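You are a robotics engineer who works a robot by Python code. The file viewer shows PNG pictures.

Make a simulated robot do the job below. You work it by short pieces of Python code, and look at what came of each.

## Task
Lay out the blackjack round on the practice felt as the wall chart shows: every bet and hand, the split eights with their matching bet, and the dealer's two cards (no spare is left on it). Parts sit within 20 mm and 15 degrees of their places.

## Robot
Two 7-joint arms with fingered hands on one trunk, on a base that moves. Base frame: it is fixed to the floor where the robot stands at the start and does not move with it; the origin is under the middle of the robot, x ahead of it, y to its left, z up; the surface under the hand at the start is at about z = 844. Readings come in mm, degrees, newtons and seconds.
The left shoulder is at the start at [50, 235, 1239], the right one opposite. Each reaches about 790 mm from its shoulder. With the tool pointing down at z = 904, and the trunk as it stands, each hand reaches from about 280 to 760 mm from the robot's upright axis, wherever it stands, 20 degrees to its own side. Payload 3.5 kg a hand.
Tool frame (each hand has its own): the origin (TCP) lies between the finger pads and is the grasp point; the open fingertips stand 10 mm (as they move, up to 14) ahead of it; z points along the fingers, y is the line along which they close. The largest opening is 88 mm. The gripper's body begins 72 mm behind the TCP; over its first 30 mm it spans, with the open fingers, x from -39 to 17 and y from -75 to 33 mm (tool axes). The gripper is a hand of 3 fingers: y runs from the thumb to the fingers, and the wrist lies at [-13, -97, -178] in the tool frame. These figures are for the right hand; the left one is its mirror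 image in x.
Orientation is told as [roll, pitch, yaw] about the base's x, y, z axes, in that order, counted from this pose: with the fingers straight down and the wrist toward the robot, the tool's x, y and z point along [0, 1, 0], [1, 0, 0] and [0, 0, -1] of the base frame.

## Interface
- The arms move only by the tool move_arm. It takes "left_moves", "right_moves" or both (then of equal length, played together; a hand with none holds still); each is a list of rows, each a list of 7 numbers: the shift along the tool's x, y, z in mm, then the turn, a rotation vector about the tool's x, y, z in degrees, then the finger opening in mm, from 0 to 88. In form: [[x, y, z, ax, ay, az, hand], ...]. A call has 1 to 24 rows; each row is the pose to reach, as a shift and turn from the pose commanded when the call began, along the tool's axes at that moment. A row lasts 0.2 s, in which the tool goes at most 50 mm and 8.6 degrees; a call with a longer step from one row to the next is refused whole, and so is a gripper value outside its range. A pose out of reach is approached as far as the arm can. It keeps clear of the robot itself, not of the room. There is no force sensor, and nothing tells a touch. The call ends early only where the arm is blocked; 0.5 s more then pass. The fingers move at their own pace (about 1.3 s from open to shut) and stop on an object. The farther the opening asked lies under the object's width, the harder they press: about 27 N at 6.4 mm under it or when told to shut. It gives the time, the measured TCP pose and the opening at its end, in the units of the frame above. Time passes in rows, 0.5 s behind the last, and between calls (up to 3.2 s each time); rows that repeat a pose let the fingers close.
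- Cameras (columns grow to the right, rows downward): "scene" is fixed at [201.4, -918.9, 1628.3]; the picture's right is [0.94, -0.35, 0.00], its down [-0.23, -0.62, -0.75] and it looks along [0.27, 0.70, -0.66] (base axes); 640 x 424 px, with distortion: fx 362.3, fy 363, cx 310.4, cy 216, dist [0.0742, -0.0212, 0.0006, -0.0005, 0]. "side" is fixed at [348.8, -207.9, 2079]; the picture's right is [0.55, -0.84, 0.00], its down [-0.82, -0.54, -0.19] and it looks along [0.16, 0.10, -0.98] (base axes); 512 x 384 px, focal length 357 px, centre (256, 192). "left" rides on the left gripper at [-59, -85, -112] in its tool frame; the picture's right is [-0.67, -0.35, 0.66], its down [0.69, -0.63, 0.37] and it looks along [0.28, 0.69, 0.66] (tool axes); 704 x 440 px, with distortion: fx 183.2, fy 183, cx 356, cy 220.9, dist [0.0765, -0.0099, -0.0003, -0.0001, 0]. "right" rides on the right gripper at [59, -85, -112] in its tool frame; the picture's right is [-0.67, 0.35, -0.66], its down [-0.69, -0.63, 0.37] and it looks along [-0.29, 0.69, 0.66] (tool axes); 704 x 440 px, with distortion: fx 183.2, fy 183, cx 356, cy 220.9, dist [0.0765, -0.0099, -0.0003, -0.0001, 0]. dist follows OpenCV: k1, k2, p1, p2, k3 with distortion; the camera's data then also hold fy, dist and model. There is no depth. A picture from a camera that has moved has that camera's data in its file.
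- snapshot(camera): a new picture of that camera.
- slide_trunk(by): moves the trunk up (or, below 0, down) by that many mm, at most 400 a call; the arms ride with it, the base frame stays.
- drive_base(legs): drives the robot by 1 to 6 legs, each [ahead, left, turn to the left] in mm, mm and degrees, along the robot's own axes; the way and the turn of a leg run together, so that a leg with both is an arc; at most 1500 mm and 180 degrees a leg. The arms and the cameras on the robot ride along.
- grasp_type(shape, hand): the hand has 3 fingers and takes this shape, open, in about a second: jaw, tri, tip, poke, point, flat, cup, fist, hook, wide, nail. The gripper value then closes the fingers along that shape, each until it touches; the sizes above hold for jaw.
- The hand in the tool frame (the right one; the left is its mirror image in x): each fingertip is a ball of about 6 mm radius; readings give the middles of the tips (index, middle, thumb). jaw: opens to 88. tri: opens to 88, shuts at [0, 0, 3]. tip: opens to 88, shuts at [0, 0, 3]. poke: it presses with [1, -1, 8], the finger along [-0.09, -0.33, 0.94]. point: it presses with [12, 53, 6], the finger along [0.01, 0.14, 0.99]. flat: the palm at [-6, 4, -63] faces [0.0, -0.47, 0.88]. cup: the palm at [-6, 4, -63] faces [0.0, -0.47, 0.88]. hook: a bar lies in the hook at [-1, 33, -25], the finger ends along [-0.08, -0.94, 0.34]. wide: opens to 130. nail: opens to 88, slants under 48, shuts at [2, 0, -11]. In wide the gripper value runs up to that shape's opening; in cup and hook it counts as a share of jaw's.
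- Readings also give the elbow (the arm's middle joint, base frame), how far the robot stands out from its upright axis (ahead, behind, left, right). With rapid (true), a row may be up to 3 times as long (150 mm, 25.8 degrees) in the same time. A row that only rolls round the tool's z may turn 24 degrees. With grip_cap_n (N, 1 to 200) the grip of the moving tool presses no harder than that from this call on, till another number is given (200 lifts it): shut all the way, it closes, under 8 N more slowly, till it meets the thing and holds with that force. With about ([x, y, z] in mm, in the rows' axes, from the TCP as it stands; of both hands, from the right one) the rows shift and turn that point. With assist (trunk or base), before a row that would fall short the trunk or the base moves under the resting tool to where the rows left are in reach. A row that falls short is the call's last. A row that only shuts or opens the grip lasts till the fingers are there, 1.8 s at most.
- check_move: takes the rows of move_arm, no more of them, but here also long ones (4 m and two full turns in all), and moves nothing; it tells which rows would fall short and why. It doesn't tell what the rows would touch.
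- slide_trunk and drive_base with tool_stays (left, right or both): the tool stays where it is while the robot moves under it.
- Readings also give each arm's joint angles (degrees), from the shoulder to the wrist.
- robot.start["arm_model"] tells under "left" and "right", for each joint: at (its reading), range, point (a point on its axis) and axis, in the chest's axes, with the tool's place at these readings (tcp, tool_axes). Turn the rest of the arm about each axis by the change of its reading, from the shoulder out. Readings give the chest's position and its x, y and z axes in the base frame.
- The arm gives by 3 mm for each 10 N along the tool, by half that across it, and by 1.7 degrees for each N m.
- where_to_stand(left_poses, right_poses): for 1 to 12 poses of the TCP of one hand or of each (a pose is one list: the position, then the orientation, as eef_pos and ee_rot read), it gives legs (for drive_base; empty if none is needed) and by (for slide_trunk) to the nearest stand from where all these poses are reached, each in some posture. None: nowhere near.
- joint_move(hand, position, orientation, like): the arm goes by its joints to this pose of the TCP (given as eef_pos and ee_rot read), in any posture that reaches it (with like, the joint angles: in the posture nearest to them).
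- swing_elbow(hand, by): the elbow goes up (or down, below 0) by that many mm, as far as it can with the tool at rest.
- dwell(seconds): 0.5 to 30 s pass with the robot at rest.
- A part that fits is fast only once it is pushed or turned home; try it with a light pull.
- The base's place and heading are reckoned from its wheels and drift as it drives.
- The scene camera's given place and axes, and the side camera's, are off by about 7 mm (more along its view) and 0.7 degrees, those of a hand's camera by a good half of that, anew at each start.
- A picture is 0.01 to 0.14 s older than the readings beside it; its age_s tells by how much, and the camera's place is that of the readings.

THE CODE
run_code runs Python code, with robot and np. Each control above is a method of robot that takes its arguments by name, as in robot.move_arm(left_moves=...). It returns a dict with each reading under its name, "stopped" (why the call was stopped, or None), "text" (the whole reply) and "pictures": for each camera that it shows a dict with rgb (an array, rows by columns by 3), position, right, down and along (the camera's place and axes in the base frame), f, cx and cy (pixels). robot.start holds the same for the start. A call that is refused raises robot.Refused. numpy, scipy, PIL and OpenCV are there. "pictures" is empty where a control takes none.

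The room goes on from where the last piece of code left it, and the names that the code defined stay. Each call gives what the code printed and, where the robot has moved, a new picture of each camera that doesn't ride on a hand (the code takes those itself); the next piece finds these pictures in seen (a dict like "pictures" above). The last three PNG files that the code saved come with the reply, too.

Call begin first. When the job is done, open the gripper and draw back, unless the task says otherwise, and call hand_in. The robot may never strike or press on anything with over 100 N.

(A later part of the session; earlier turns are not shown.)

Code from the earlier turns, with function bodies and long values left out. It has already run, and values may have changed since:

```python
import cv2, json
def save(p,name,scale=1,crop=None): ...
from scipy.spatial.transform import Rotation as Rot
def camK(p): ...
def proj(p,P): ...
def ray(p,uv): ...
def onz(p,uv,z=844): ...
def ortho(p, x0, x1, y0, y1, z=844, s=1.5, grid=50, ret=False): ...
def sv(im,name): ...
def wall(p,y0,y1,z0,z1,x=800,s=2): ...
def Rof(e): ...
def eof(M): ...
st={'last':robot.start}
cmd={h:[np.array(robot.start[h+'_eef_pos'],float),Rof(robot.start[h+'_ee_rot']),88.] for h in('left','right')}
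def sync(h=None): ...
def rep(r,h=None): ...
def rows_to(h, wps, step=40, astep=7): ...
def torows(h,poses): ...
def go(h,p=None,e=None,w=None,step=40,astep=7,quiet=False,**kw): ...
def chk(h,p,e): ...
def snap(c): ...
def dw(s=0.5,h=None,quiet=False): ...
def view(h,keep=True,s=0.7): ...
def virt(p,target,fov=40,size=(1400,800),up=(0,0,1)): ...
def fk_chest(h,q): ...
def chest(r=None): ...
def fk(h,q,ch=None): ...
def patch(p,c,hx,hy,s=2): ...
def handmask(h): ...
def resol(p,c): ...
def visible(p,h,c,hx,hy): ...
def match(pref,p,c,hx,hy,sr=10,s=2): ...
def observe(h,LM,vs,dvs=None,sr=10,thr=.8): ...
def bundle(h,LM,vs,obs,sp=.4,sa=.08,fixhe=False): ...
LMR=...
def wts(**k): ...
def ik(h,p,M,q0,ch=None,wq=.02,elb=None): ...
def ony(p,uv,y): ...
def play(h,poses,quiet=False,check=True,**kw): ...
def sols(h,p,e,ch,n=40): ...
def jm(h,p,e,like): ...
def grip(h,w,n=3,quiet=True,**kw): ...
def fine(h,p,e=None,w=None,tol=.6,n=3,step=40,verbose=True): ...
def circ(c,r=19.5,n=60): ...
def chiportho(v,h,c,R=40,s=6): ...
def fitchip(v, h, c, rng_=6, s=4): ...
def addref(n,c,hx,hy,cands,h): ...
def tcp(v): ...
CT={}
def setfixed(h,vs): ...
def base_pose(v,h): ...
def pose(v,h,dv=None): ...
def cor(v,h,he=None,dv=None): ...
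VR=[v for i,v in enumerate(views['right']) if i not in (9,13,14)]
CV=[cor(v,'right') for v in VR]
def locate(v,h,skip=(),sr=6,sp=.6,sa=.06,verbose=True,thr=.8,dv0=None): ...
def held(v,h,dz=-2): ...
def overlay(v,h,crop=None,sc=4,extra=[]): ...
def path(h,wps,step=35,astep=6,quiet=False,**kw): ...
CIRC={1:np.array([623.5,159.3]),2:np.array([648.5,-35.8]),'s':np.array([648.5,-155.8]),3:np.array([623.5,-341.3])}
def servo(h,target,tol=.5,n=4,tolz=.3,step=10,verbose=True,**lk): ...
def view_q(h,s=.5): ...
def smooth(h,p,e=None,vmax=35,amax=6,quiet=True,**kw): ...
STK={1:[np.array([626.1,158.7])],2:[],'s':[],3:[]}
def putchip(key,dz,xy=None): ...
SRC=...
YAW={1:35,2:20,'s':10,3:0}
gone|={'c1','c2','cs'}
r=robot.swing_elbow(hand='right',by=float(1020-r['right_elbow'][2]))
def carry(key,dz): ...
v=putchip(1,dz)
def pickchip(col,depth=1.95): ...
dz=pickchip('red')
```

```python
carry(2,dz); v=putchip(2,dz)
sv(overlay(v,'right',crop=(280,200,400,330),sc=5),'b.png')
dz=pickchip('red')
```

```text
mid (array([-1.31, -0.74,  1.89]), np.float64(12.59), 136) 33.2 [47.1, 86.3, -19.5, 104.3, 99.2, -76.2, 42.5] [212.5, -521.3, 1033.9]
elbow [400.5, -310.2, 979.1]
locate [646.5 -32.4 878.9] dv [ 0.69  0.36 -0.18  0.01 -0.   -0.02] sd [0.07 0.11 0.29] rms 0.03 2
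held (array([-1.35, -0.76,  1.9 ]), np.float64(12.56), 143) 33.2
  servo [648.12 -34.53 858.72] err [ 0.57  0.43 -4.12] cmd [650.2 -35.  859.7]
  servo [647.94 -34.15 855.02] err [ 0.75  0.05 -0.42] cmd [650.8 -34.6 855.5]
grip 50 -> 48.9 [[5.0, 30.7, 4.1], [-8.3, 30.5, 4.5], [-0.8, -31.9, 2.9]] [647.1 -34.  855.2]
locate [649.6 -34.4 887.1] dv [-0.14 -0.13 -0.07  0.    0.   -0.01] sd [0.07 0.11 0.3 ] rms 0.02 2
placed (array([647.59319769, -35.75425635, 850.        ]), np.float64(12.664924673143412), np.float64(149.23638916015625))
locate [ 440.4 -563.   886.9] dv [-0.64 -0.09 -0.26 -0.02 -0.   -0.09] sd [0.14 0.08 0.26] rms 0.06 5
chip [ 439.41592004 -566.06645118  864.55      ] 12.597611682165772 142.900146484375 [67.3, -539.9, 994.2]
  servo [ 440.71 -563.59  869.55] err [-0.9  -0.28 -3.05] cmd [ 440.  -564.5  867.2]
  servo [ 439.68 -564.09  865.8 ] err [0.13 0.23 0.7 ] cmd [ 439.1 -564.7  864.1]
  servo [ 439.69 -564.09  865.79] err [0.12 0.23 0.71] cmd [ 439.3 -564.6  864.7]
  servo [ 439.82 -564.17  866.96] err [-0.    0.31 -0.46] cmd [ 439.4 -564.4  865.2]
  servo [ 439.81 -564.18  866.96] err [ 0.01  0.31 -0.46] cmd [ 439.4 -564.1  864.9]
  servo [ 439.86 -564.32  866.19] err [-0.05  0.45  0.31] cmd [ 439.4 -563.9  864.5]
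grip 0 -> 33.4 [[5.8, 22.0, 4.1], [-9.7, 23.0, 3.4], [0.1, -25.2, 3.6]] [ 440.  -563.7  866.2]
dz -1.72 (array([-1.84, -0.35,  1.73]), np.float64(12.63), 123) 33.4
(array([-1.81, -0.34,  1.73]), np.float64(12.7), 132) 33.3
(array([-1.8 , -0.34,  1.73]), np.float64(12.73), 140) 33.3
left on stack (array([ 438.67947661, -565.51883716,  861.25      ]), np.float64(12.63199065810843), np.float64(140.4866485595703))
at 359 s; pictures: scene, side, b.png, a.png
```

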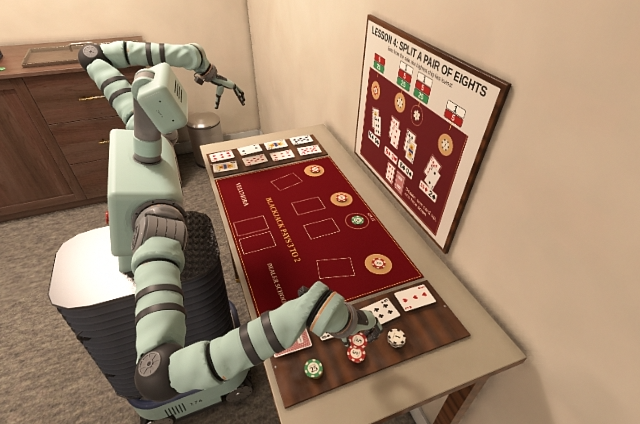

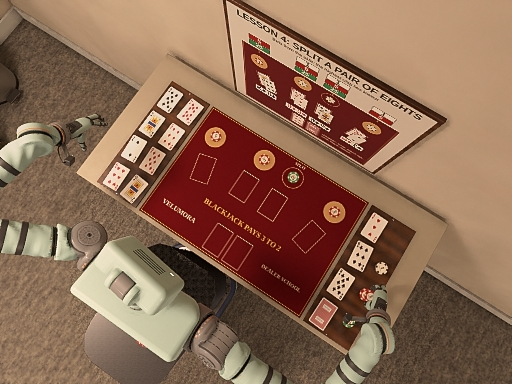

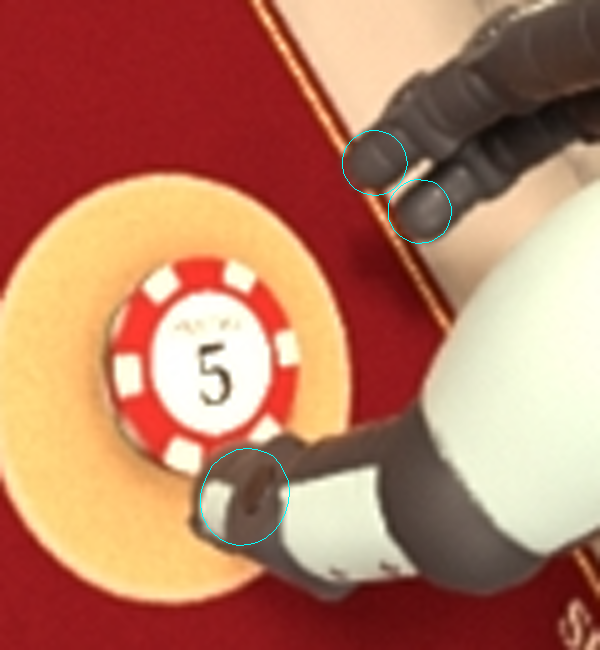

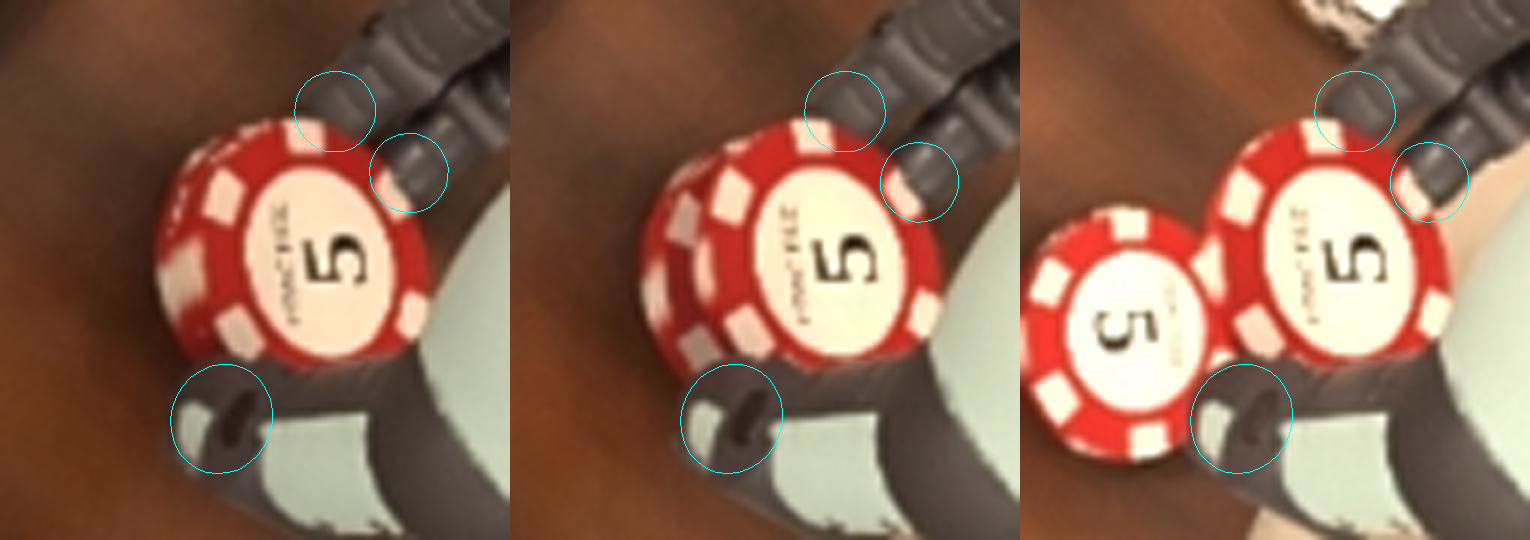

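```python
carry('s',dz); v=putchip('s',dz)
sv(overlay(v,'right',crop=(280,200,400,330),sc=5),'b.png')
from scipy.ndimage import map_coordinates as mc
from scipy.optimize import minimize
def fitwhite_(v,h,c,rng_=5,s=4):
    p=cor(v,h); R=34; im=ortho(p,c[0]-R,c[0]+R,c[1]-R,c[1]+R,z=c[2],s=s,grid=0).astype(np.float32)
    g=cv2.GaussianBlur(im[...,1],(0,0),3); k=np.arange(6)*np.pi/3
    def sc(x):
        u=(R-x[1])*s-.5; w=(R-x[0])*s-.5
        f=lambda r,t: mc(g,[w+r*s*np.sin(t),u+r*s*np.cos(t)],order=1)
        t=k+x[2]/17.3
        ring=np.minimum(np.minimum(f(13.3,t),f(17.6,t+.33)),f(17.6,t-.33))
        return -np.mean(ring-f(17.3,t))
    c0=min(((sc([a,b,t]),a,b,t) for a in np.arange(-rng_,rng_+.1,1.25) for b in np.arange(-rng_,rng_+.1,1.25) for t in np.arange(0,18,1.5)))
    o=minimize(sc,c0[1:],method='Nelder-Mead',options=dict(xatol=.02,fatol=.02,initial_simplex=np.array(c0[1:])+np.r_[np.zeros((1,3)),np.eye(3)*.5]))
    return np.array([c[0]+o.x[0],c[1]+o.x[1],c[2]]),12.6,-o.fun
def fitwhite(v,h,c): return fitwhite_(v,h,c)[0]
ims=[]
for i in (2,3,4,7):
    o=fitwhite_(VR[i],'right',SRC['white']); print(o); ims.append(chiportho(VR[i],'right',o[0],R=30,s=5))
sv(np.hstack(ims),'a.png')
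```

```text
mid (array([-1.61, -0.31,  1.73]), np.float64(12.72), 140) 32.8 [47.1, 85.8, -19.7, 104.0, 98.9, -76.6, 42.6] [209.5, -520.7, 1033.6]
elbow [369.1, -388.9, 980.1]
locate [ 647.1 -153.2  880.5] dv [ 0.5   0.58 -0.14  0.01 -0.   -0.06] sd [0.07 0.08 0.19] rms 0.07 3
held (array([-1.63, -0.34,  1.73]), np.float64(12.72), 142) 32.8
  servo [ 650.31 -155.11  858.43] err [-0.73  0.47 -3.83] cmd [ 652.  -155.4  858.1]
  servo [ 649.68 -153.91  854.39] err [-0.1  -0.74  0.21] cmd [ 651.3 -154.9  854.3]
grip 50 -> 51.1 [[4.9, 31.5, 4.5], [-10.2, 30.3, 3.0], [-0.2, -32.0, 3.1]] [ 648.7 -153.8  854.7]
locate [ 650.1 -153.8  886.1] dv [-0.09 -0.1  -0.1   0.   -0.   -0.04] sd [0.07 0.09 0.2 ] rms 0.08 3
placed (array([ 649.64934699, -155.64344992,  850.        ]), np.float64(12.712689966716326), np.float64(152.46017456054688))
(array([ 541.7307278 , -565.19656488,  867.75      ]), 12.6, np.float64(199.48915100097656))
(array([ 541.75893333, -565.224642  ,  867.75      ]), 12.6, np.float64(200.0316925048828))
(array([ 541.59742972, -565.28202515,  867.75      ]), 12.6, np.float64(195.902099609375))
(array([ 541.70502608, -565.21657234,  867.75      ]), 12.6, np.float64(194.9973907470703))
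at 371 s; pictures: scene, side, b.png, a.png
```

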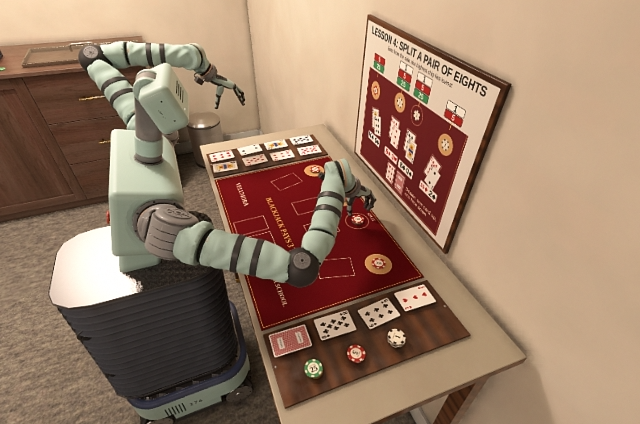

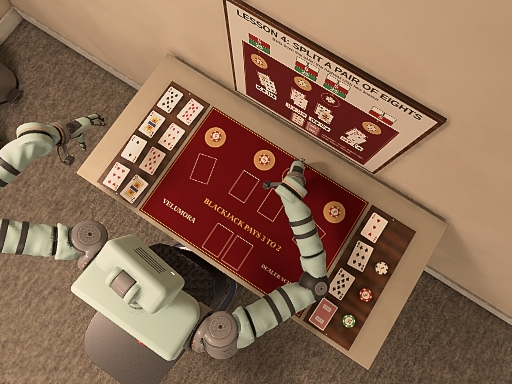

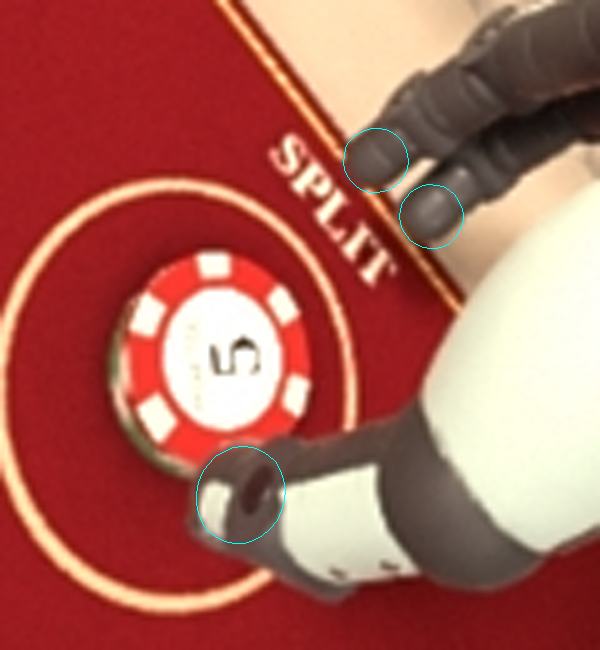

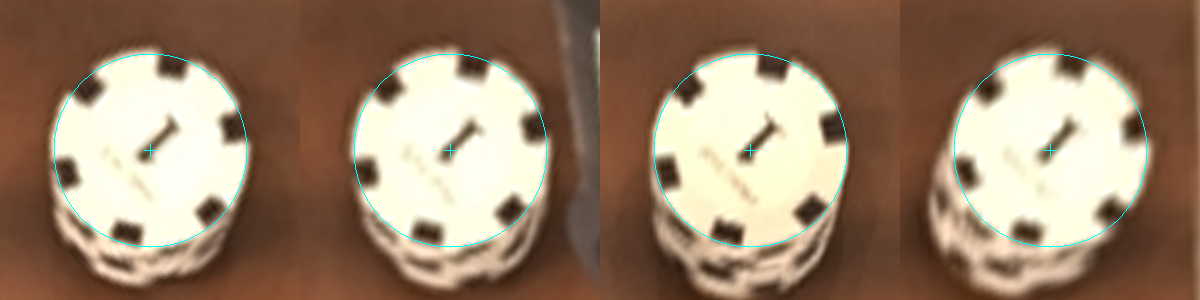

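```python
_fitchip=fitchip
def fitchip(v,h,c,**k): return fitwhite_(v,h,c) if st.get('white') else _fitchip(v,h,c,**k)
st['white']=True
SRC['white']=np.array([541.7,-565.2,867.75])
for n,c in (('6ca',[565,-484,854.95]),('6cb',[515,-492,854.95])): addref(n,c,16,22,CV,'right')
gone.add('3h'); addref('3hb',[635,-479,855.0],25,22,CV,'right')
dz=pickchip('white')
```

```text
locate [ 541.7 -562.1  890.2] dv [-0.41  0.56 -0.14  0.    0.   -0.04] sd [0.19 0.08 0.35] rms 0.07 4
chip [ 541.8558582  -564.81260028  867.75      ] 12.6 172.318115234375 [155.1, -534.5, 1058.9]
white [ 541.8558582  -564.81260028  867.75      ]
  servo [ 542.24 -562.32  872.27] err [ 0.01 -0.3  -2.57] cmd [ 542.2 -563.5  870.3]
  servo [ 542.87 -562.59  869.42] err [-0.61 -0.02  0.28] cmd [ 542.2 -563.8  867.7]
grip 0 -> 33.6 [[5.9, 21.0, 4.5], [-10.3, 22.1, 2.2], [0.6, -26.2, 2.2]] [ 543.6 -563.4  870.7]
dz -1.67 (array([-2.43, -0.68,  1.68]), 12.6, 116) 33.6
(array([-2.53, -0.63,  1.68]), 12.6, 122) 33.7
(array([-2.53, -0.64,  1.68]), 12.6, 118) 33.7
left on stack (array([ 541.34262138, -565.41197699,  864.45      ]), 12.6, np.float64(177.65220642089844))
at 385 s; pictures: scene, side, a.png
```

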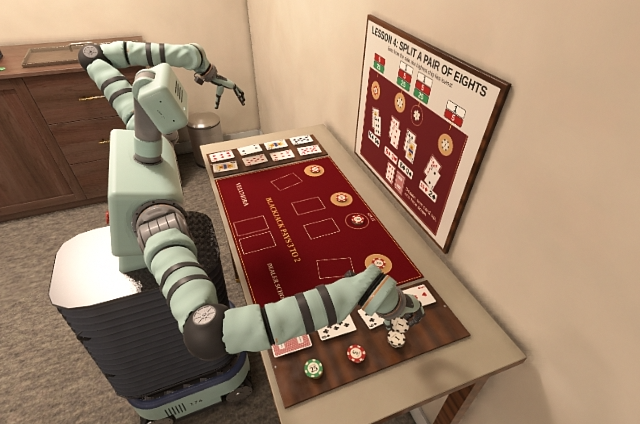

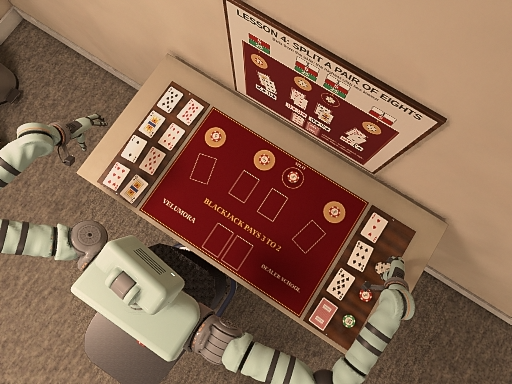

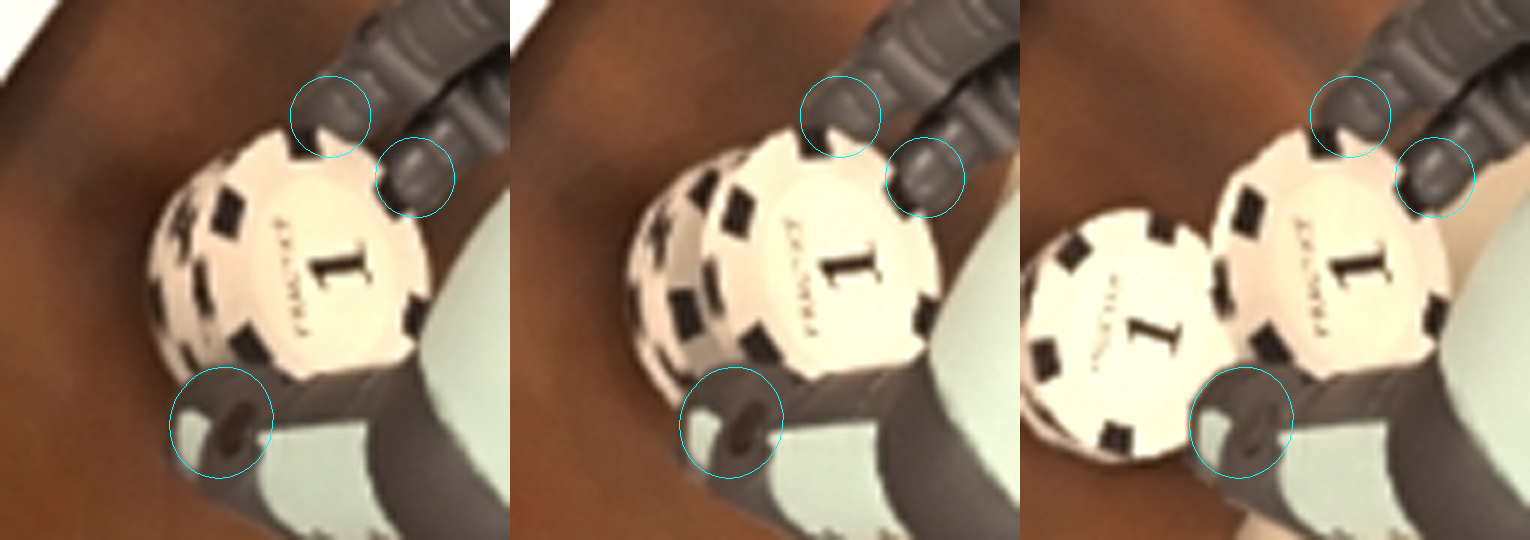

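```python
carry(3,dz); v=putchip(3,dz)
sv(overlay(v,'right',crop=(280,200,400,330),sc=5),'b.png')
dz=pickchip('white',depth=1.5)
```

```text
mid (array([-2.62, -0.72,  1.68]), 12.6, 119) 33.7 [49.7, 86.6, -22.1, 107.2, 93.9, -80.9, 58.3] [219.4, -518.3, 1033.9]
elbow [278.1, -486.9, 998.1]
locate [ 621.9 -337.8  880.1] dv [-0.46  0.76 -0.88  0.   -0.    0.04] sd [0.07 0.13 0.34] rms 0.06 2
held (array([-2.7 , -0.72,  1.68]), 12.6, 120) 33.7
  servo [ 624.73 -339.    858.71] err [-0.95  0.45 -4.11] cmd [ 625.4 -339.7  858.5]
  servo [ 623.7  -338.85  854.64] err [ 0.08  0.31 -0.04] cmd [ 624.4 -339.2  854.4]
grip 50 -> 49.6 [[4.8, 31.1, 4.0], [-10.1, 31.3, 2.8], [-0.3, -32.1, 1.8]] [ 623.8 -338.5  854.2]
locate [ 623.5 -338.8  886.6] dv [-0.69 -0.21 -0.26 -0.    0.    0.04] sd [0.07 0.13 0.31] rms 0.05 2
placed (array([ 622.94527945, -341.55709895,  850.        ]), 12.6, np.float64(172.0279541015625))
locate [ 542.9 -561.1  886.3] dv [-0.4   0.32 -0.59 -0.    0.01 -0.02] sd [0.19 0.08 0.37] rms 0.07 4
chip [ 541.34084223 -565.4665241   864.45      ] 12.6 148.24334716796875 [159.0, -531.1, 1052.7]
white [ 541.34084223 -565.4665241   864.45      ]
  servo [ 541.01 -563.53  868.1 ] err [ 0.73  0.26 -2.15] cmd [ 540.7 -564.8  867.1]
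  servo [ 541.77 -563.65  866.67] err [-0.03  0.38 -0.72] cmd [ 541.4 -564.6  864.9]
  servo [ 541.34 -563.44  865.71] err [0.4  0.17 0.24] cmd [ 541.4 -564.3  864.3]
grip 0 -> 33.0 [[4.9, 22.5, 4.4], [-9.7, 21.6, 3.7], [0.4, -25.8, 2.8]] [ 542.5 -564.3  865.9]
dz -1.41 (array([-2.46, -1.41,  1.42]), 12.6, 119) 33.0
(array([-1.78, -0.5 ,  1.42]), 12.6, 127) 34.3
(array([-2.08, -0.99,  1.42]), 12.6, 128) 33.9
left on stack (array([ 540.15481068, -565.78753657,  861.15      ]), 12.6, np.float64(137.83164978027344))
at 410 s; pictures: scene, side, b.png, a.png
```

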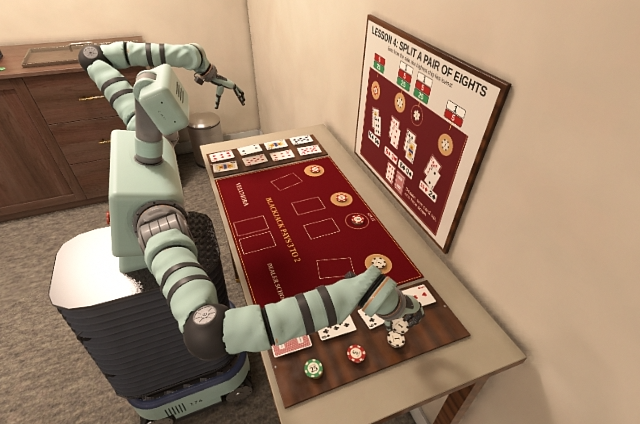

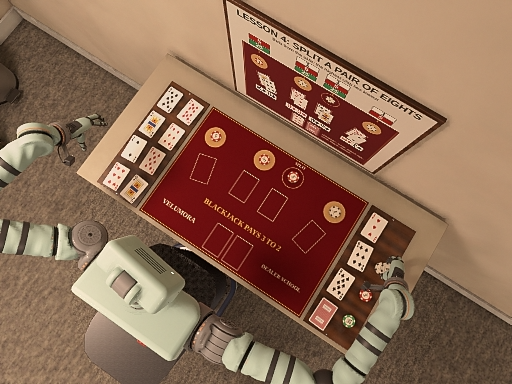

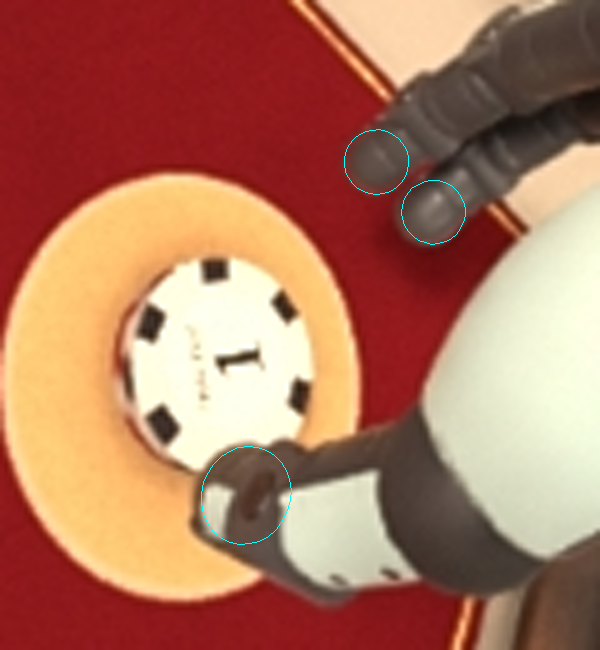

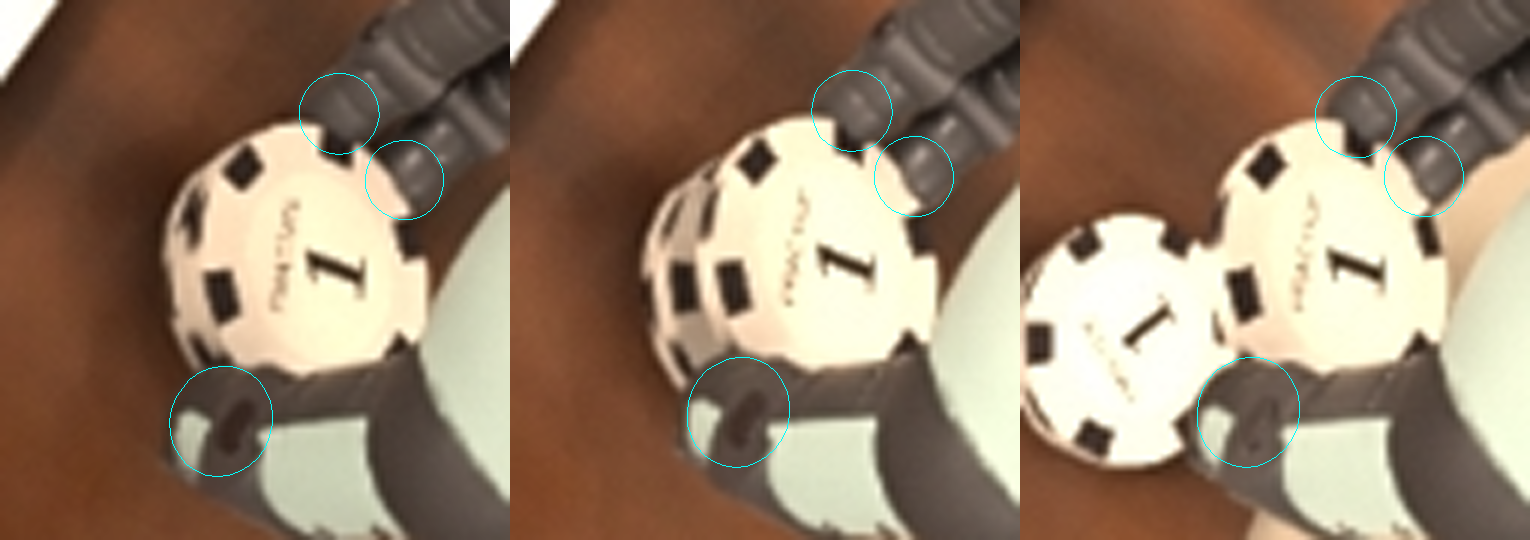

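```python
carry(2,dz); v=putchip(2,dz)
sv(overlay(v,'right',crop=(280,200,400,330),sc=5),'b.png')
dz=pickchip('white',depth=1.6)
```

```text
mid (array([-2.23, -0.96,  1.41]), 12.6, 130) 34.3 [43.5, 79.0, -10.0, 103.8, 98.0, -85.9, 43.6] [223.3, -517.7, 1001.1]
elbow [400.5, -300.0, 966.0]
locate [646.6 -31.8 878.6] dv [ 0.12  0.66  0.13  0.01  0.   -0.02] sd [0.07 0.11 0.29] rms 0.03 2
held (array([-2.19, -1.23,  1.42]), 12.6, 136) 33.7
  servo [647.64 -33.87 859.62] err [ 0.34  0.61 -3.61] cmd [648.5 -34.9 861.4]
  servo [647.34 -33.37 855.86] err [0.64 0.1  0.15] cmd [648.9 -34.3 857.8]
grip 50 -> 50.0 [[5.2, 30.7, 3.0], [-9.2, 31.5, 2.8], [0.2, -31.3, 2.3]] [647.3 -33.2 855.5]
locate [646.8 -33.8 888.3] dv [-0.55  0.24 -0.06  0.    0.   -0.02] sd [0.08 0.11 0.31] rms 0.04 2
placed (array([647.2201467 , -34.49903953, 853.3       ]), 12.6, np.float64(161.00782775878906))
locate [ 541.9 -562.9  882.8] dv [ 0.19  0.02 -0.24 -0.    0.01 -0.06] sd [0.2  0.08 0.36] rms 0.1 4
chip [ 540.71862089 -565.8359665   861.15      ] 12.6 134.65977478027344 [172.2, -531.5, 989.0]
white [ 540.71862089 -565.8359665   861.15      ]
  servo [ 541.31 -563.04  864.65] err [-0.19 -0.59 -1.9 ] cmd [ 540.5 -564.   864.1]
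  servo [ 540.72 -563.03  863.07] err [ 0.39 -0.61 -0.32] cmd [ 540.3 -564.6  862.2]
  servo [ 540.64 -564.09  863.16] err [ 0.48  0.46 -0.41] cmd [ 540.7 -565.1  862. ]
  servo [ 541.63 -564.61  862.3 ] err [-0.51  0.97  0.45] cmd [ 541.  -564.7  861.6]
  servo [ 541.08 -563.65  862.71] err [0.04 0.01 0.04] cmd [ 540.6 -563.9  862. ]
grip 0 -> 35.1 [[5.1, 22.5, 3.7], [-9.2, 22.4, 2.5], [0.4, -24.9, 2.1]] [ 542.2 -563.6  862.5]
dz -1.49 (array([-2.66, -0.83,  1.5 ]), 12.6, 116) 35.2
(array([-2.58, -0.76,  1.5 ]), 12.6, 122) 35.1
(array([-2.06, -1.56,  1.5 ]), 12.6, 133) 34.0
left on stack (array([ 539.82295841, -565.88225371,  857.85      ]), 12.6, np.float64(138.15969848632812))
at 443 s; pictures: scene, side, b.png, a.png
```

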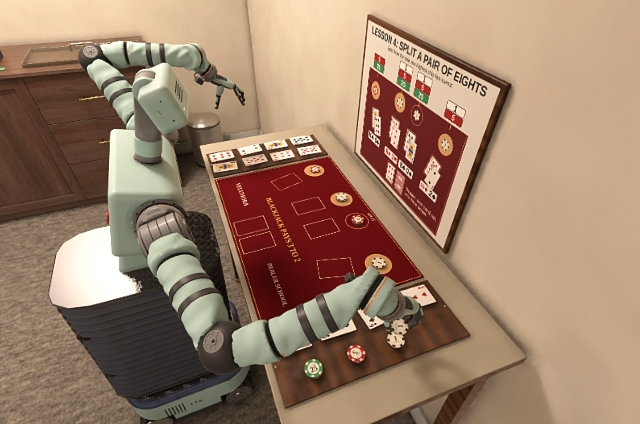

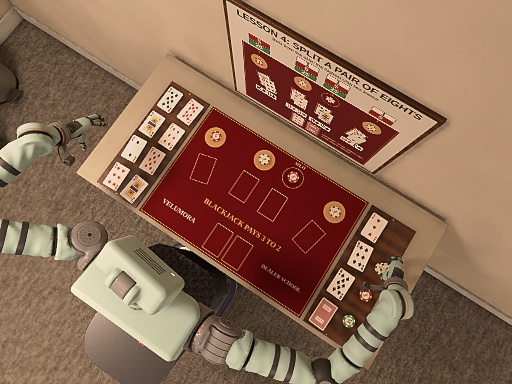

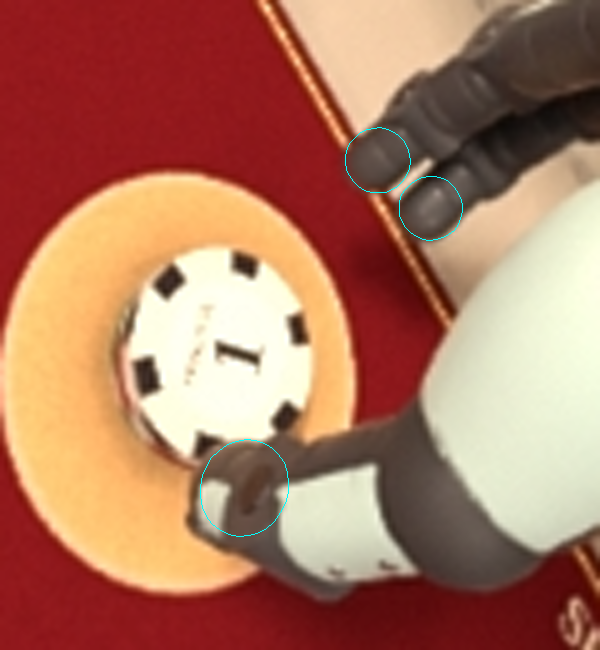

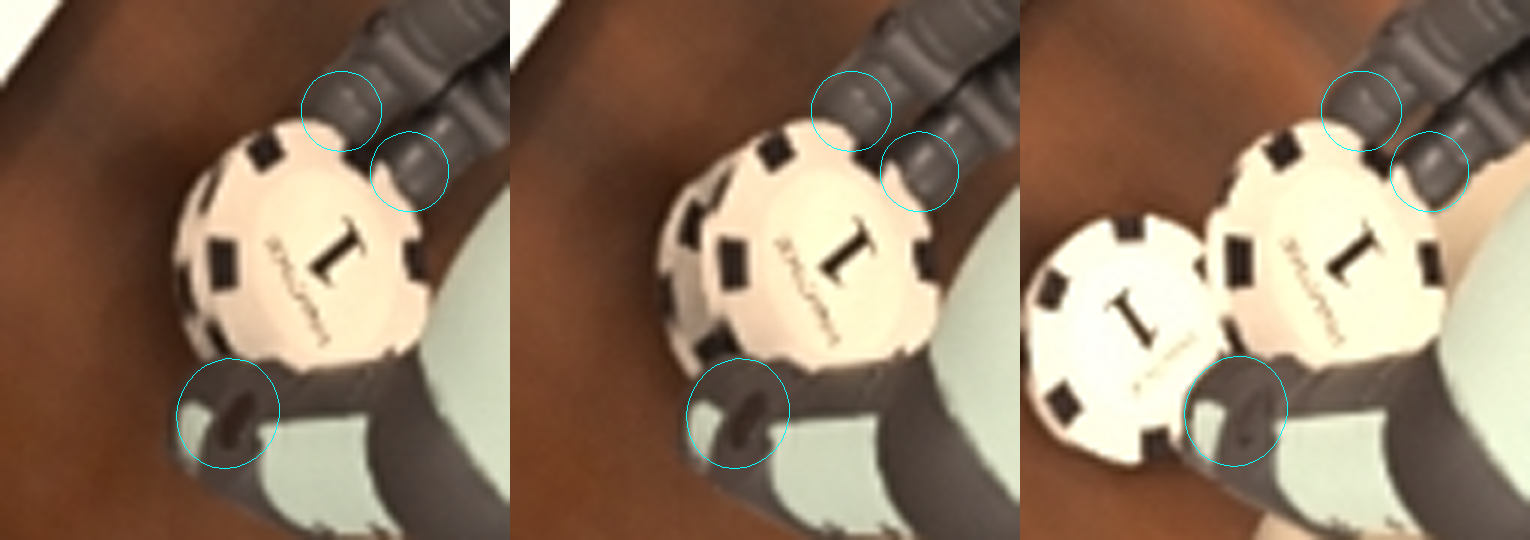

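```python
carry('s',dz); v=putchip('s',dz); st['white']=False
sv(overlay(v,'right',crop=(280,200,400,330),sc=5),'b.png')
smooth('right',[600,-200,930],[0,0,10])
smooth('right',[600,-230,935],[0,-30,10])
v=view_q('right'); locate(v,'right'); print(st['last']['right_joint angles'],st['last']['right_elbow'])
sv(virt(cor(v,'right'),[648,-90,848],60,size=(1400,600)),'a.png')
```

```text
mid (array([-2.19, -1.34,  1.51]), 12.6, 137) 32.9 [43.7, 78.1, -9.1, 103.7, 97.8, -87.6, 44.2] [222.3, -513.0, 995.5]
elbow [366.6, -378.4, 961.9]
locate [ 648.5 -152.9  879.1] dv [-0.91  0.73 -0.88  0.01 -0.   -0.12] sd [0.07 0.08 0.21] rms 0.09 3
held (array([-2.26, -1.3 ,  1.51]), 12.6, 140) 32.9
  servo [ 650.81 -153.04  860.96] err [-0.28 -0.14 -4.87] cmd [ 651.6 -153.6  861. ]
  servo [ 650.5  -153.21  855.66] err [0.03 0.03 0.43] cmd [ 651.4 -153.7  856.1]
grip 50 -> 48.3 [[5.3, 30.1, 4.1], [-10.9, 31.2, 2.8], [-0.1, -32.5, 3.1]] [ 650.6 -152.9  857.4]
locate [ 649.6 -153.4  887. ] dv [-0.05 -0.3   0.05  0.    0.   -0.09] sd [0.08 0.1  0.21] rms 0.08 3
placed (array([ 651.14036014, -154.79314222,  853.3       ]), 12.6, np.float64(154.55429077148438))
locate [ 598.6 -229.8  933.9] dv [-0.61  0.09 -0.7   0.    0.01 -0.01] sd [0.28 0.16 0.33] rms 0.04 2
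[46.1, 61.8, -15.6, 124.8, 53.0, -77.3, 67.3] [257.7, -471.6, 924.7]
at 459 s; pictures: scene, side, b.png, a.png
```

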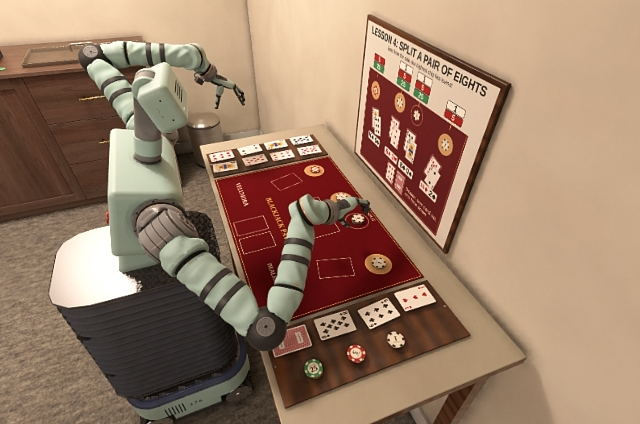

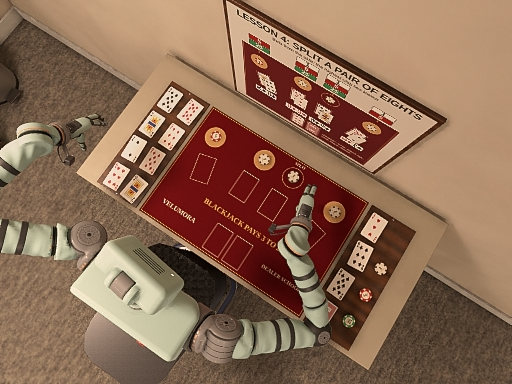

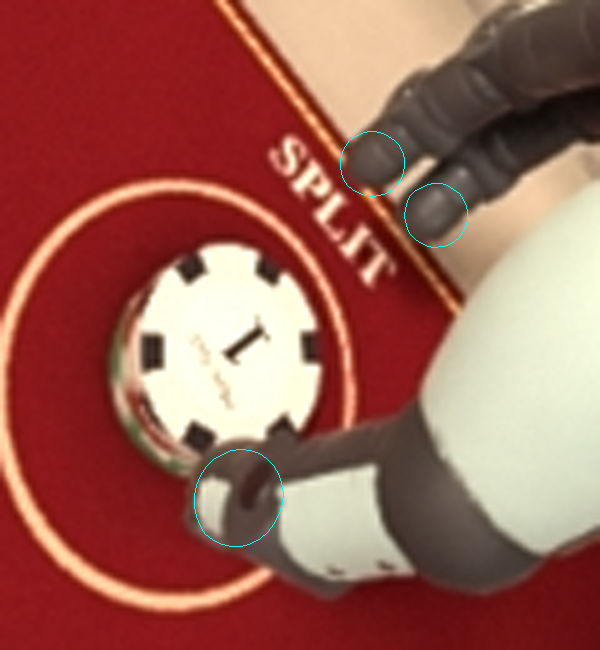

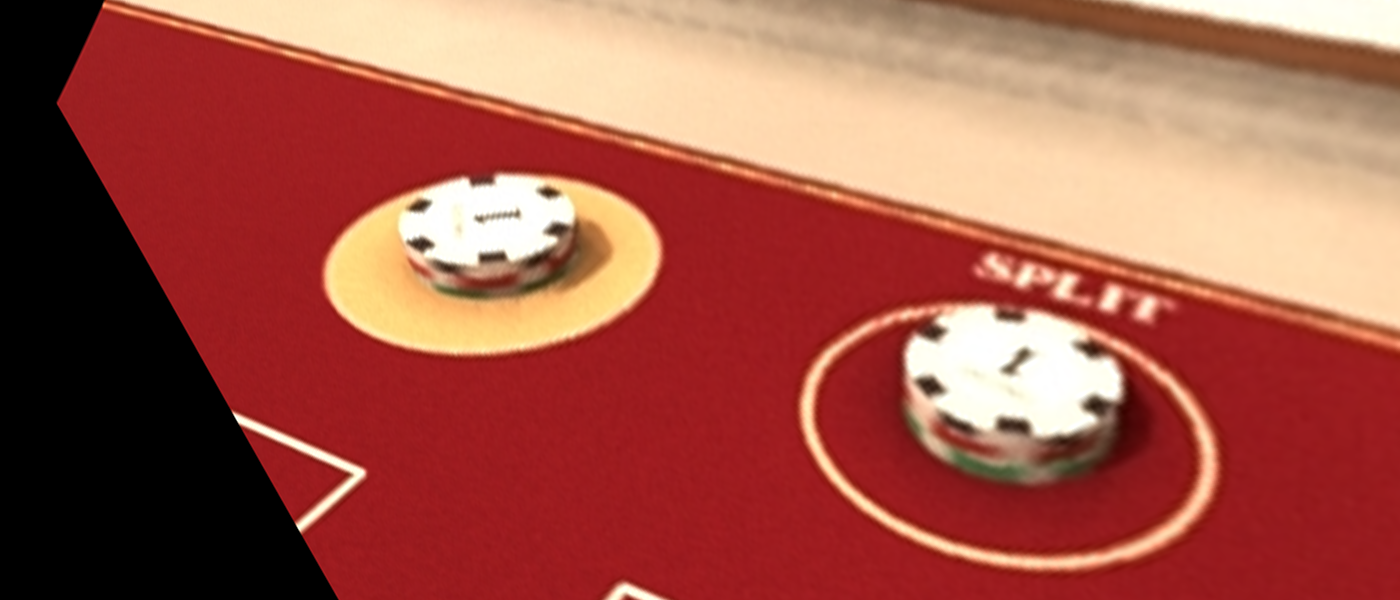

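```python
r=robot.swing_elbow(hand='right',by=90); st['last']=r; print(r['right_elbow'])
def guard(h,zmin=985):
    r=st['last']; e=r[h+'_elbow']
    if e[2]<zmin and e[0]-r['robot x, y, heading'][0]>90:
        r=robot.swing_elbow(hand=h,by=float(zmin+40-e[2])); st['last']=r; print('  elbow raised',e,'->',r[h+'_elbow'])
def smooth(h,p,e=None,vmax=35,amax=6,quiet=True,seg=None,**kw):
    p0,M0,w=cmd[h]; p=np.array(p,float); M=M0 if e is None else (np.array(e) if np.shape(e)==(3,3) else Rof(e))
    rv=Rot.from_matrix(M0.T@M).as_rotvec(); D=np.linalg.norm(p-p0); A=np.degrees(np.linalg.norm(rv))
    ns=seg or max(1,int(np.ceil(D/220)),int(np.ceil(A/32)))
    for j in range(ns):
        n=max(2,int(np.ceil(1.5*D/ns/vmax)),int(np.ceil(1.5*A/ns/amax)))
        u=np.arange(1,n+1)/n; s=(j+3*u**2-2*u**3)/ns
        r=play(h,[(p0+(p-p0)*k,M0@Rot.from_rotvec(rv*k).as_matrix(),w) for k in s],quiet=True,**kw)
        if D>40 or A>10: guard(h)
    if not quiet: r=st['last']; print(h,r[h+'_eef_pos'],r[h+'_ee_rot'],'w',r[h+'_width'],'q',r[h+'_joint angles'],'elbow',r[h+'_elbow'])
    return st['last']
smooth('right',[560,-330,960],[0,0,0],quiet=False)
smooth('right',[500,-450,960],[0,0,0],quiet=False)
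v=view_q('right'); locate(v,'right')
q,er=ik('left',np.array([560,330,1000.]),Rof([0,0,0]),np.array([73,86,-29,108,109,-101,71.]),wq=.01); print(np.round(q),er,np.round(fk('left',q)[2][3]))
print(st['last']['left_joint angles'],st['last']['left_eef_pos'])
r=jm('left',[560,330,1000],[0,0,0],q)
```

```text
[256.6, -499.1, 1010.0]
right [558.1, -330.1, 961.0] [-0.3, 0.0, 0.1] w 48.9 q [72.5, 91.1, -39.5, 112.5, 101.6, -86.3, 69.3] elbow [231.6, -509.6, 1087.0]
right [499.4, -450.3, 960.2] [-0.2, -0.1, 0.2] w 48.9 q [56.6, 120.0, -42.9, 110.9, 116.3, -53.4, 34.6] elbow [119.2, -510.9, 1171.3]
locate [ 499.1 -449.9  959.8] dv [-0.34  0.44 -0.35 -0.01  0.01  0.04] sd [0.16 0.14 0.27] rms 0.02 5
[ 71.  86. -29. 109. 107. -99.  71.] 0.00019034453722748755 [ 251.  505. 1072.]
[72.9, 146.9, -51.5, 128.4, 137.7, -55.7, 26.1] [380.6, 420.8, 1030.5]
left pos [560.5, 330.4, 999.8] rot [-0.1, 0.1, 0.0] w 87.8 t 467.5 
[73.7, 88.3, -30.7, 109.0, 108.8, -97.9, 70.6] [245.7, 506.8, 1079.2]
at 468 s; pictures: scene, side
```

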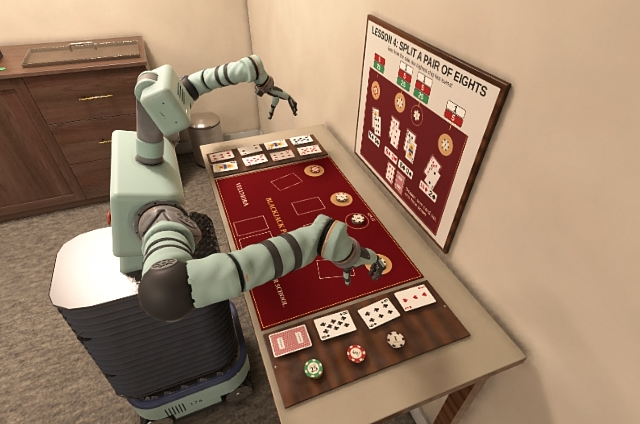

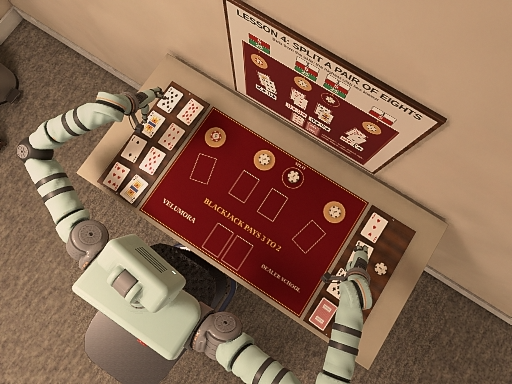

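```python
VL=[]
for p,e in [([600,380,930],[0,0,0]),([500,400,920],[0,0,0]),([520,330,930],[0,0,-40]),([560,300,920],[0,0,-85]),([450,330,920],[0,0,-90]),([350,330,925],[0,0,-90]),([400,300,940],[0,0,-45]),([440,150,930],[0,0,-80]),([400,40,930],[0,0,-80]),([520,50,930],[0,0,-90])]:
    smooth('left',p,e,quiet=False); VL.append(view_q('left'))
ims=[cv2.resize(v['rgb'],None,fx=.75,fy=.75) for v in VL[:9]]
sv(np.vstack([np.hstack(ims[i:i+3]) for i in (0,3,6)]),'a.png')
```

```text
left [597.5, 380.9, 930.1] [-0.1, 0.1, 0.0] w 87.8 q [62.3, 85.1, -29.5, 99.5, 98.6, -84.4, 55.7] elbow [243.6, 511.9, 1044.7]
left [498.6, 399.9, 921.1] [0.1, -0.2, -0.1] w 87.8 q [32.3, 118.6, -21.7, 118.6, 102.1, -48.3, 51.3] elbow [136.6, 507.0, 1173.2]
left [520.0, 330.0, 930.9] [0.2, 0.1, -40.0] w 87.8 q [46.5, 93.0, -17.9, 109.1, 123.1, -73.1, 11.1] elbow [195.3, 525.1, 1063.7]
left [559.8, 299.8, 920.2] [0.1, 0.2, -85.1] w 87.8 q [67.7, 70.6, -28.1, 82.9, 146.8, -109.7, -21.7] elbow [298.7, 472.6, 1011.1]
left [449.0, 329.4, 919.9] [0.3, 0.2, -90.1] w 87.8 q [41.1, 89.8, -12.0, 104.6, 156.7, -100.1, -31.0] elbow [195.4, 526.0, 1047.6]
left [350.3, 330.2, 925.9] [0.2, 0.2, -90.1] w 87.8 q [-2.9, 86.8, 34.8, 122.1, 159.3, -102.5, -24.6] elbow [108.6, 542.5, 1027.6]
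left [398.6, 299.9, 939.9] [0.1, 0.0, -45.3] w 87.8 q [-6.3, 91.6, 39.5, 131.2, 127.1, -76.5, 17.6] elbow [110.8, 539.2, 1054.3]
left [440.0, 150.4, 928.3] [0.1, 0.2, -79.9] w 87.8 q [-33.6, 137.1, 52.2, 116.5, 157.6, -44.7, -35.9] elbow [239.3, 439.7, 1205.0]
Traceback (most recent call last):
  File "code57", line 4, in <module>
    smooth('left',p,e,quiet=False); VL.append(view_q('left'))
    ~~~~~~^^^^^^^^^^^^^^^^^^^^^^^^
  File "code56", line 14, in smooth
    r=play(h,[(p0+(p-p0)*k,M0@Rot.from_rotvec(rv*k).as_matrix(),w) for k in s],quiet=True,**kw)
  File "code16", line 7, in play
    if not t.startswith('every row is in reach'): raise RuntimeError(t)
                                                  ^^^^^^^^^^^^^^^^^^^^^
RuntimeError: left hand would fall short: row 6 (row 6: joint 2 at its end (1 is at the shoulder); short by 6.0 mm and 0.0 degrees; another posture of the arm reaches the last pose; with assist the robot looks for a place from which the rows are in reach)
left fingertips at the last pose, as now bent (base frame): [[403.0, -9.0, 927.0], [417.0, -8.0, 926.0], [391.0, 89.0, 929.0]]
at 490 s; pictures: scene, side
```

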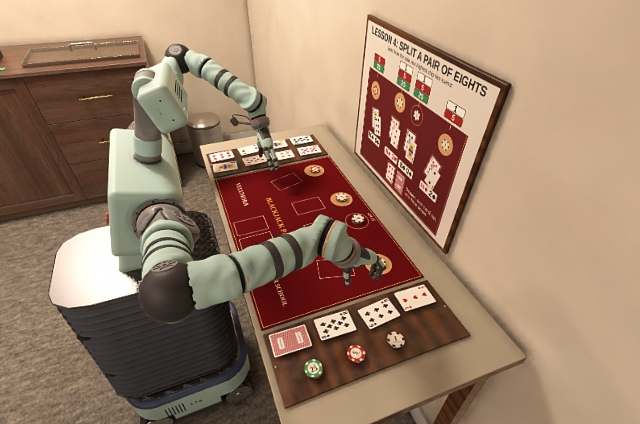

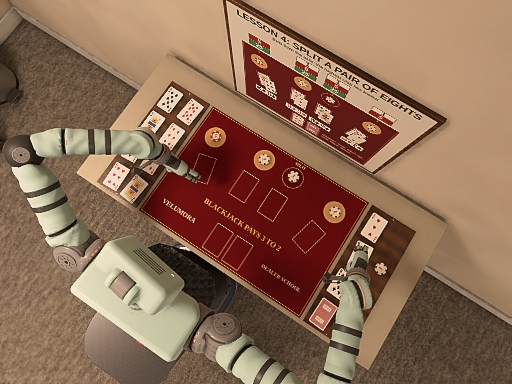

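```python
smooth('left',[460,150,1000],quiet=False)
q,er=ik('left',np.array([520,50,1000.]),Rof([0,0,-90]),np.array([80,55,-40,100,135,-100,-10.]),wq=.01); print(np.round(q),er,np.round(fk('left',q)[2][3]))
r=jm('left',[520,50,1000],[0,0,-90],q)
for p,e in [([520,50,930],[0,0,-90]),([420,40,930],[0,0,-80])]:
    smooth('left',p,e,quiet=False); VL.append(view_q('left'))
setfixed('left',VL); CT['left']=(CT['left']+np.array([-59,-85,-112]))/2
LML={}
cl={'8s':(652,377),'10d':(652,285),'K':(540,377),'6d':(540,288),'2s':(430,377),'8d':(430,294),'6h':(316,366),'Q':(314,286)}
for n,(x,y) in cl.items():
    LML[n+'_a']=([x+20,y,855],18,22); LML[n+'_b']=([x-20,y,855],18,22)
for n in ('b1a','b1b','bxa','bxb','bxc','bxd','b2a','b2d','pays'): LML[n]=(LMR[n][0].copy(),)+tuple(LMR[n][1:])
LML.update({'b1c':([463.7,86.2,843.3],12,12),'b1d':([448,149.3,843.3],12,12),'black':([413,25,843.3],15,32),'jack':([413,-60,843.3],15,32),'velu':([334,150,843.3],12,30),'mora':([334,85,843.3],12,30),
 'd1a':([375,-23,843.3],12,12),'d12':([375,-95,843.3],12,18),'d1b':([277,-23,843.3],12,12)})
dvl=None
for it in range(3):
    obs=observe('left',LML,VL,dvl,sr=10 if it==0 else 5)
    dvl,infol=bundle('left',LML,VL,obs,sp=.4,sa=.06)
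for n in infol: print(n,np.round(LML[n][0],1),np.round(infol[n][0],1),infol[n][1])
```

```text
left [460.8, 150.4, 1002.0] [0.0, 0.3, -79.8] w 87.8 q [-39.9, 135.4, 70.8, 106.7, 159.6, -63.4, -23.0] elbow [243.2, 444.8, 1195.8]
[ 94.  50. -44.  94. 136. -99.   6.] 0.0008345151990712219 [ 391.  364. 1054.]
left pos [520.7, 49.1, 1000.6] rot [-0.3, 0.3, -90.0] w 87.8 t 494.6 
[94.3, 50.6, -43.6, 94.0, 137.0, -98.9, 6.5] [386.1, 366.0, 1058.1]
left [519.7, 49.0, 928.3] [0.1, -0.1, -89.9] w 87.8 q [84.7, 49.6, -43.7, 98.8, 127.5, -92.7, 2.2] elbow [382.4, 374.2, 1008.0]
left [420.0, 40.4, 928.1] [0.4, -0.5, -80.0] w 87.8 q [83.2, 57.8, -45.2, 126.4, 114.9, -82.9, 29.3] elbow [359.1, 408.8, 1020.7]
[ -58.86950575  -84.54205669 -112.60039571] [0.78743677 0.86202838 0.72227354] [[-0.6703 -0.3491  0.6549]
 [ 0.6852 -0.63    0.3655]
 [ 0.285   0.6937  0.6615]] [0.0570934  0.07369243 0.07356879]
he [-2.23 -4.28 -0.53  0.27 -0.09 -0.04] sd [0.44 0.47 3.07 0.1  0.08 0.08] rms px 0.05757728512901839 105
he [-2.18 -4.21 -0.29  0.28 -0.09 -0.05] sd [0.44 0.46 3.02 0.09 0.08 0.08] rms px 0.06507585890445187 110
he [-2.17 -4.21 -0.29  0.28 -0.09 -0.05] sd [0.44 0.46 3.02 0.09 0.08 0.08] rms px 0.06504922152585298 110
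10d_a [670.7 281.9 850.4] [1.4 0.7 3.2] 4
10d_b [630.5 282.1 850. ] [1.1 0.6 3.2] 3
6d_a [556.6 284.9 850.1] [0.5 0.5 3.1] 5
6d_b [515.6 284.9 850.2] [0.4 0.5 3.1] 4
6h_a [332.3 369.5 849.5] [0.4 0.4 3.2] 2
6h_b [293.3 364.5 849.5] [0.5 0.5 3.2] 2
8d_a [446.  289.4 849.5] [0.4 0.4 3.1] 4
8d_b [404.2 293.7 849.4] [0.4 0.4 3.1] 4
8s_b [630.3 376.1 850.2] [1.  0.5 3.3] 3
K_a [558.9 381.8 850.1] [0.6 0.5 3.2] 3
K_b [517.6 381.8 850. ] [0.4 0.4 3.1] 4
Q_a [329.7 287.7 849.3] [0.4 0.5 3.1] 3
Q_b [288.5 287.7 849.1] [0.4 0.5 3.1] 3
b1a [559.1 115.7 837.5] [0.7 0.6 3.1] 4
b1b [540.  165.5 837.9] [0.7 0.9 3.2] 4
b1c [461.4  89.9 837.6] [0.5 0.5 3.1] 6
b1d [445.2 154.8 837.8] [0.4 0.4 3.1] 6
b2d [ 478.  -115.3  836.9] [0.9 2.1 3.4] 3
black [409.3  27.  837.8] [0.6 0.6 3.1] 5
bxc [477.3 -58.9 837.8] [0.8 1.5 3.3] 3
bxd [477.1   6.6 837.6] [0.6 1.  3.2] 4
d12 [372.2 -94.6 837.6] [0.7 1.2 3.2] 4
d1a [372.  -21.3 837.4] [0.6 0.8 3.1] 5
d1b [271.8 -21.3 837.6] [0.7 0.9 3.2] 3
jack [409.4 -60.1 837.6] [0.7 1.1 3.2] 4
mora [330.2  89.4 837.7] [0.5 0.5 3.1] 6
pays [ 409.6 -149.5  837.3] [0.8 1.7 3.3] 4
velu [329.9 152.  837.9] [0.5 0.5 3.1] 5
at 498 s; pictures: scene, side
```

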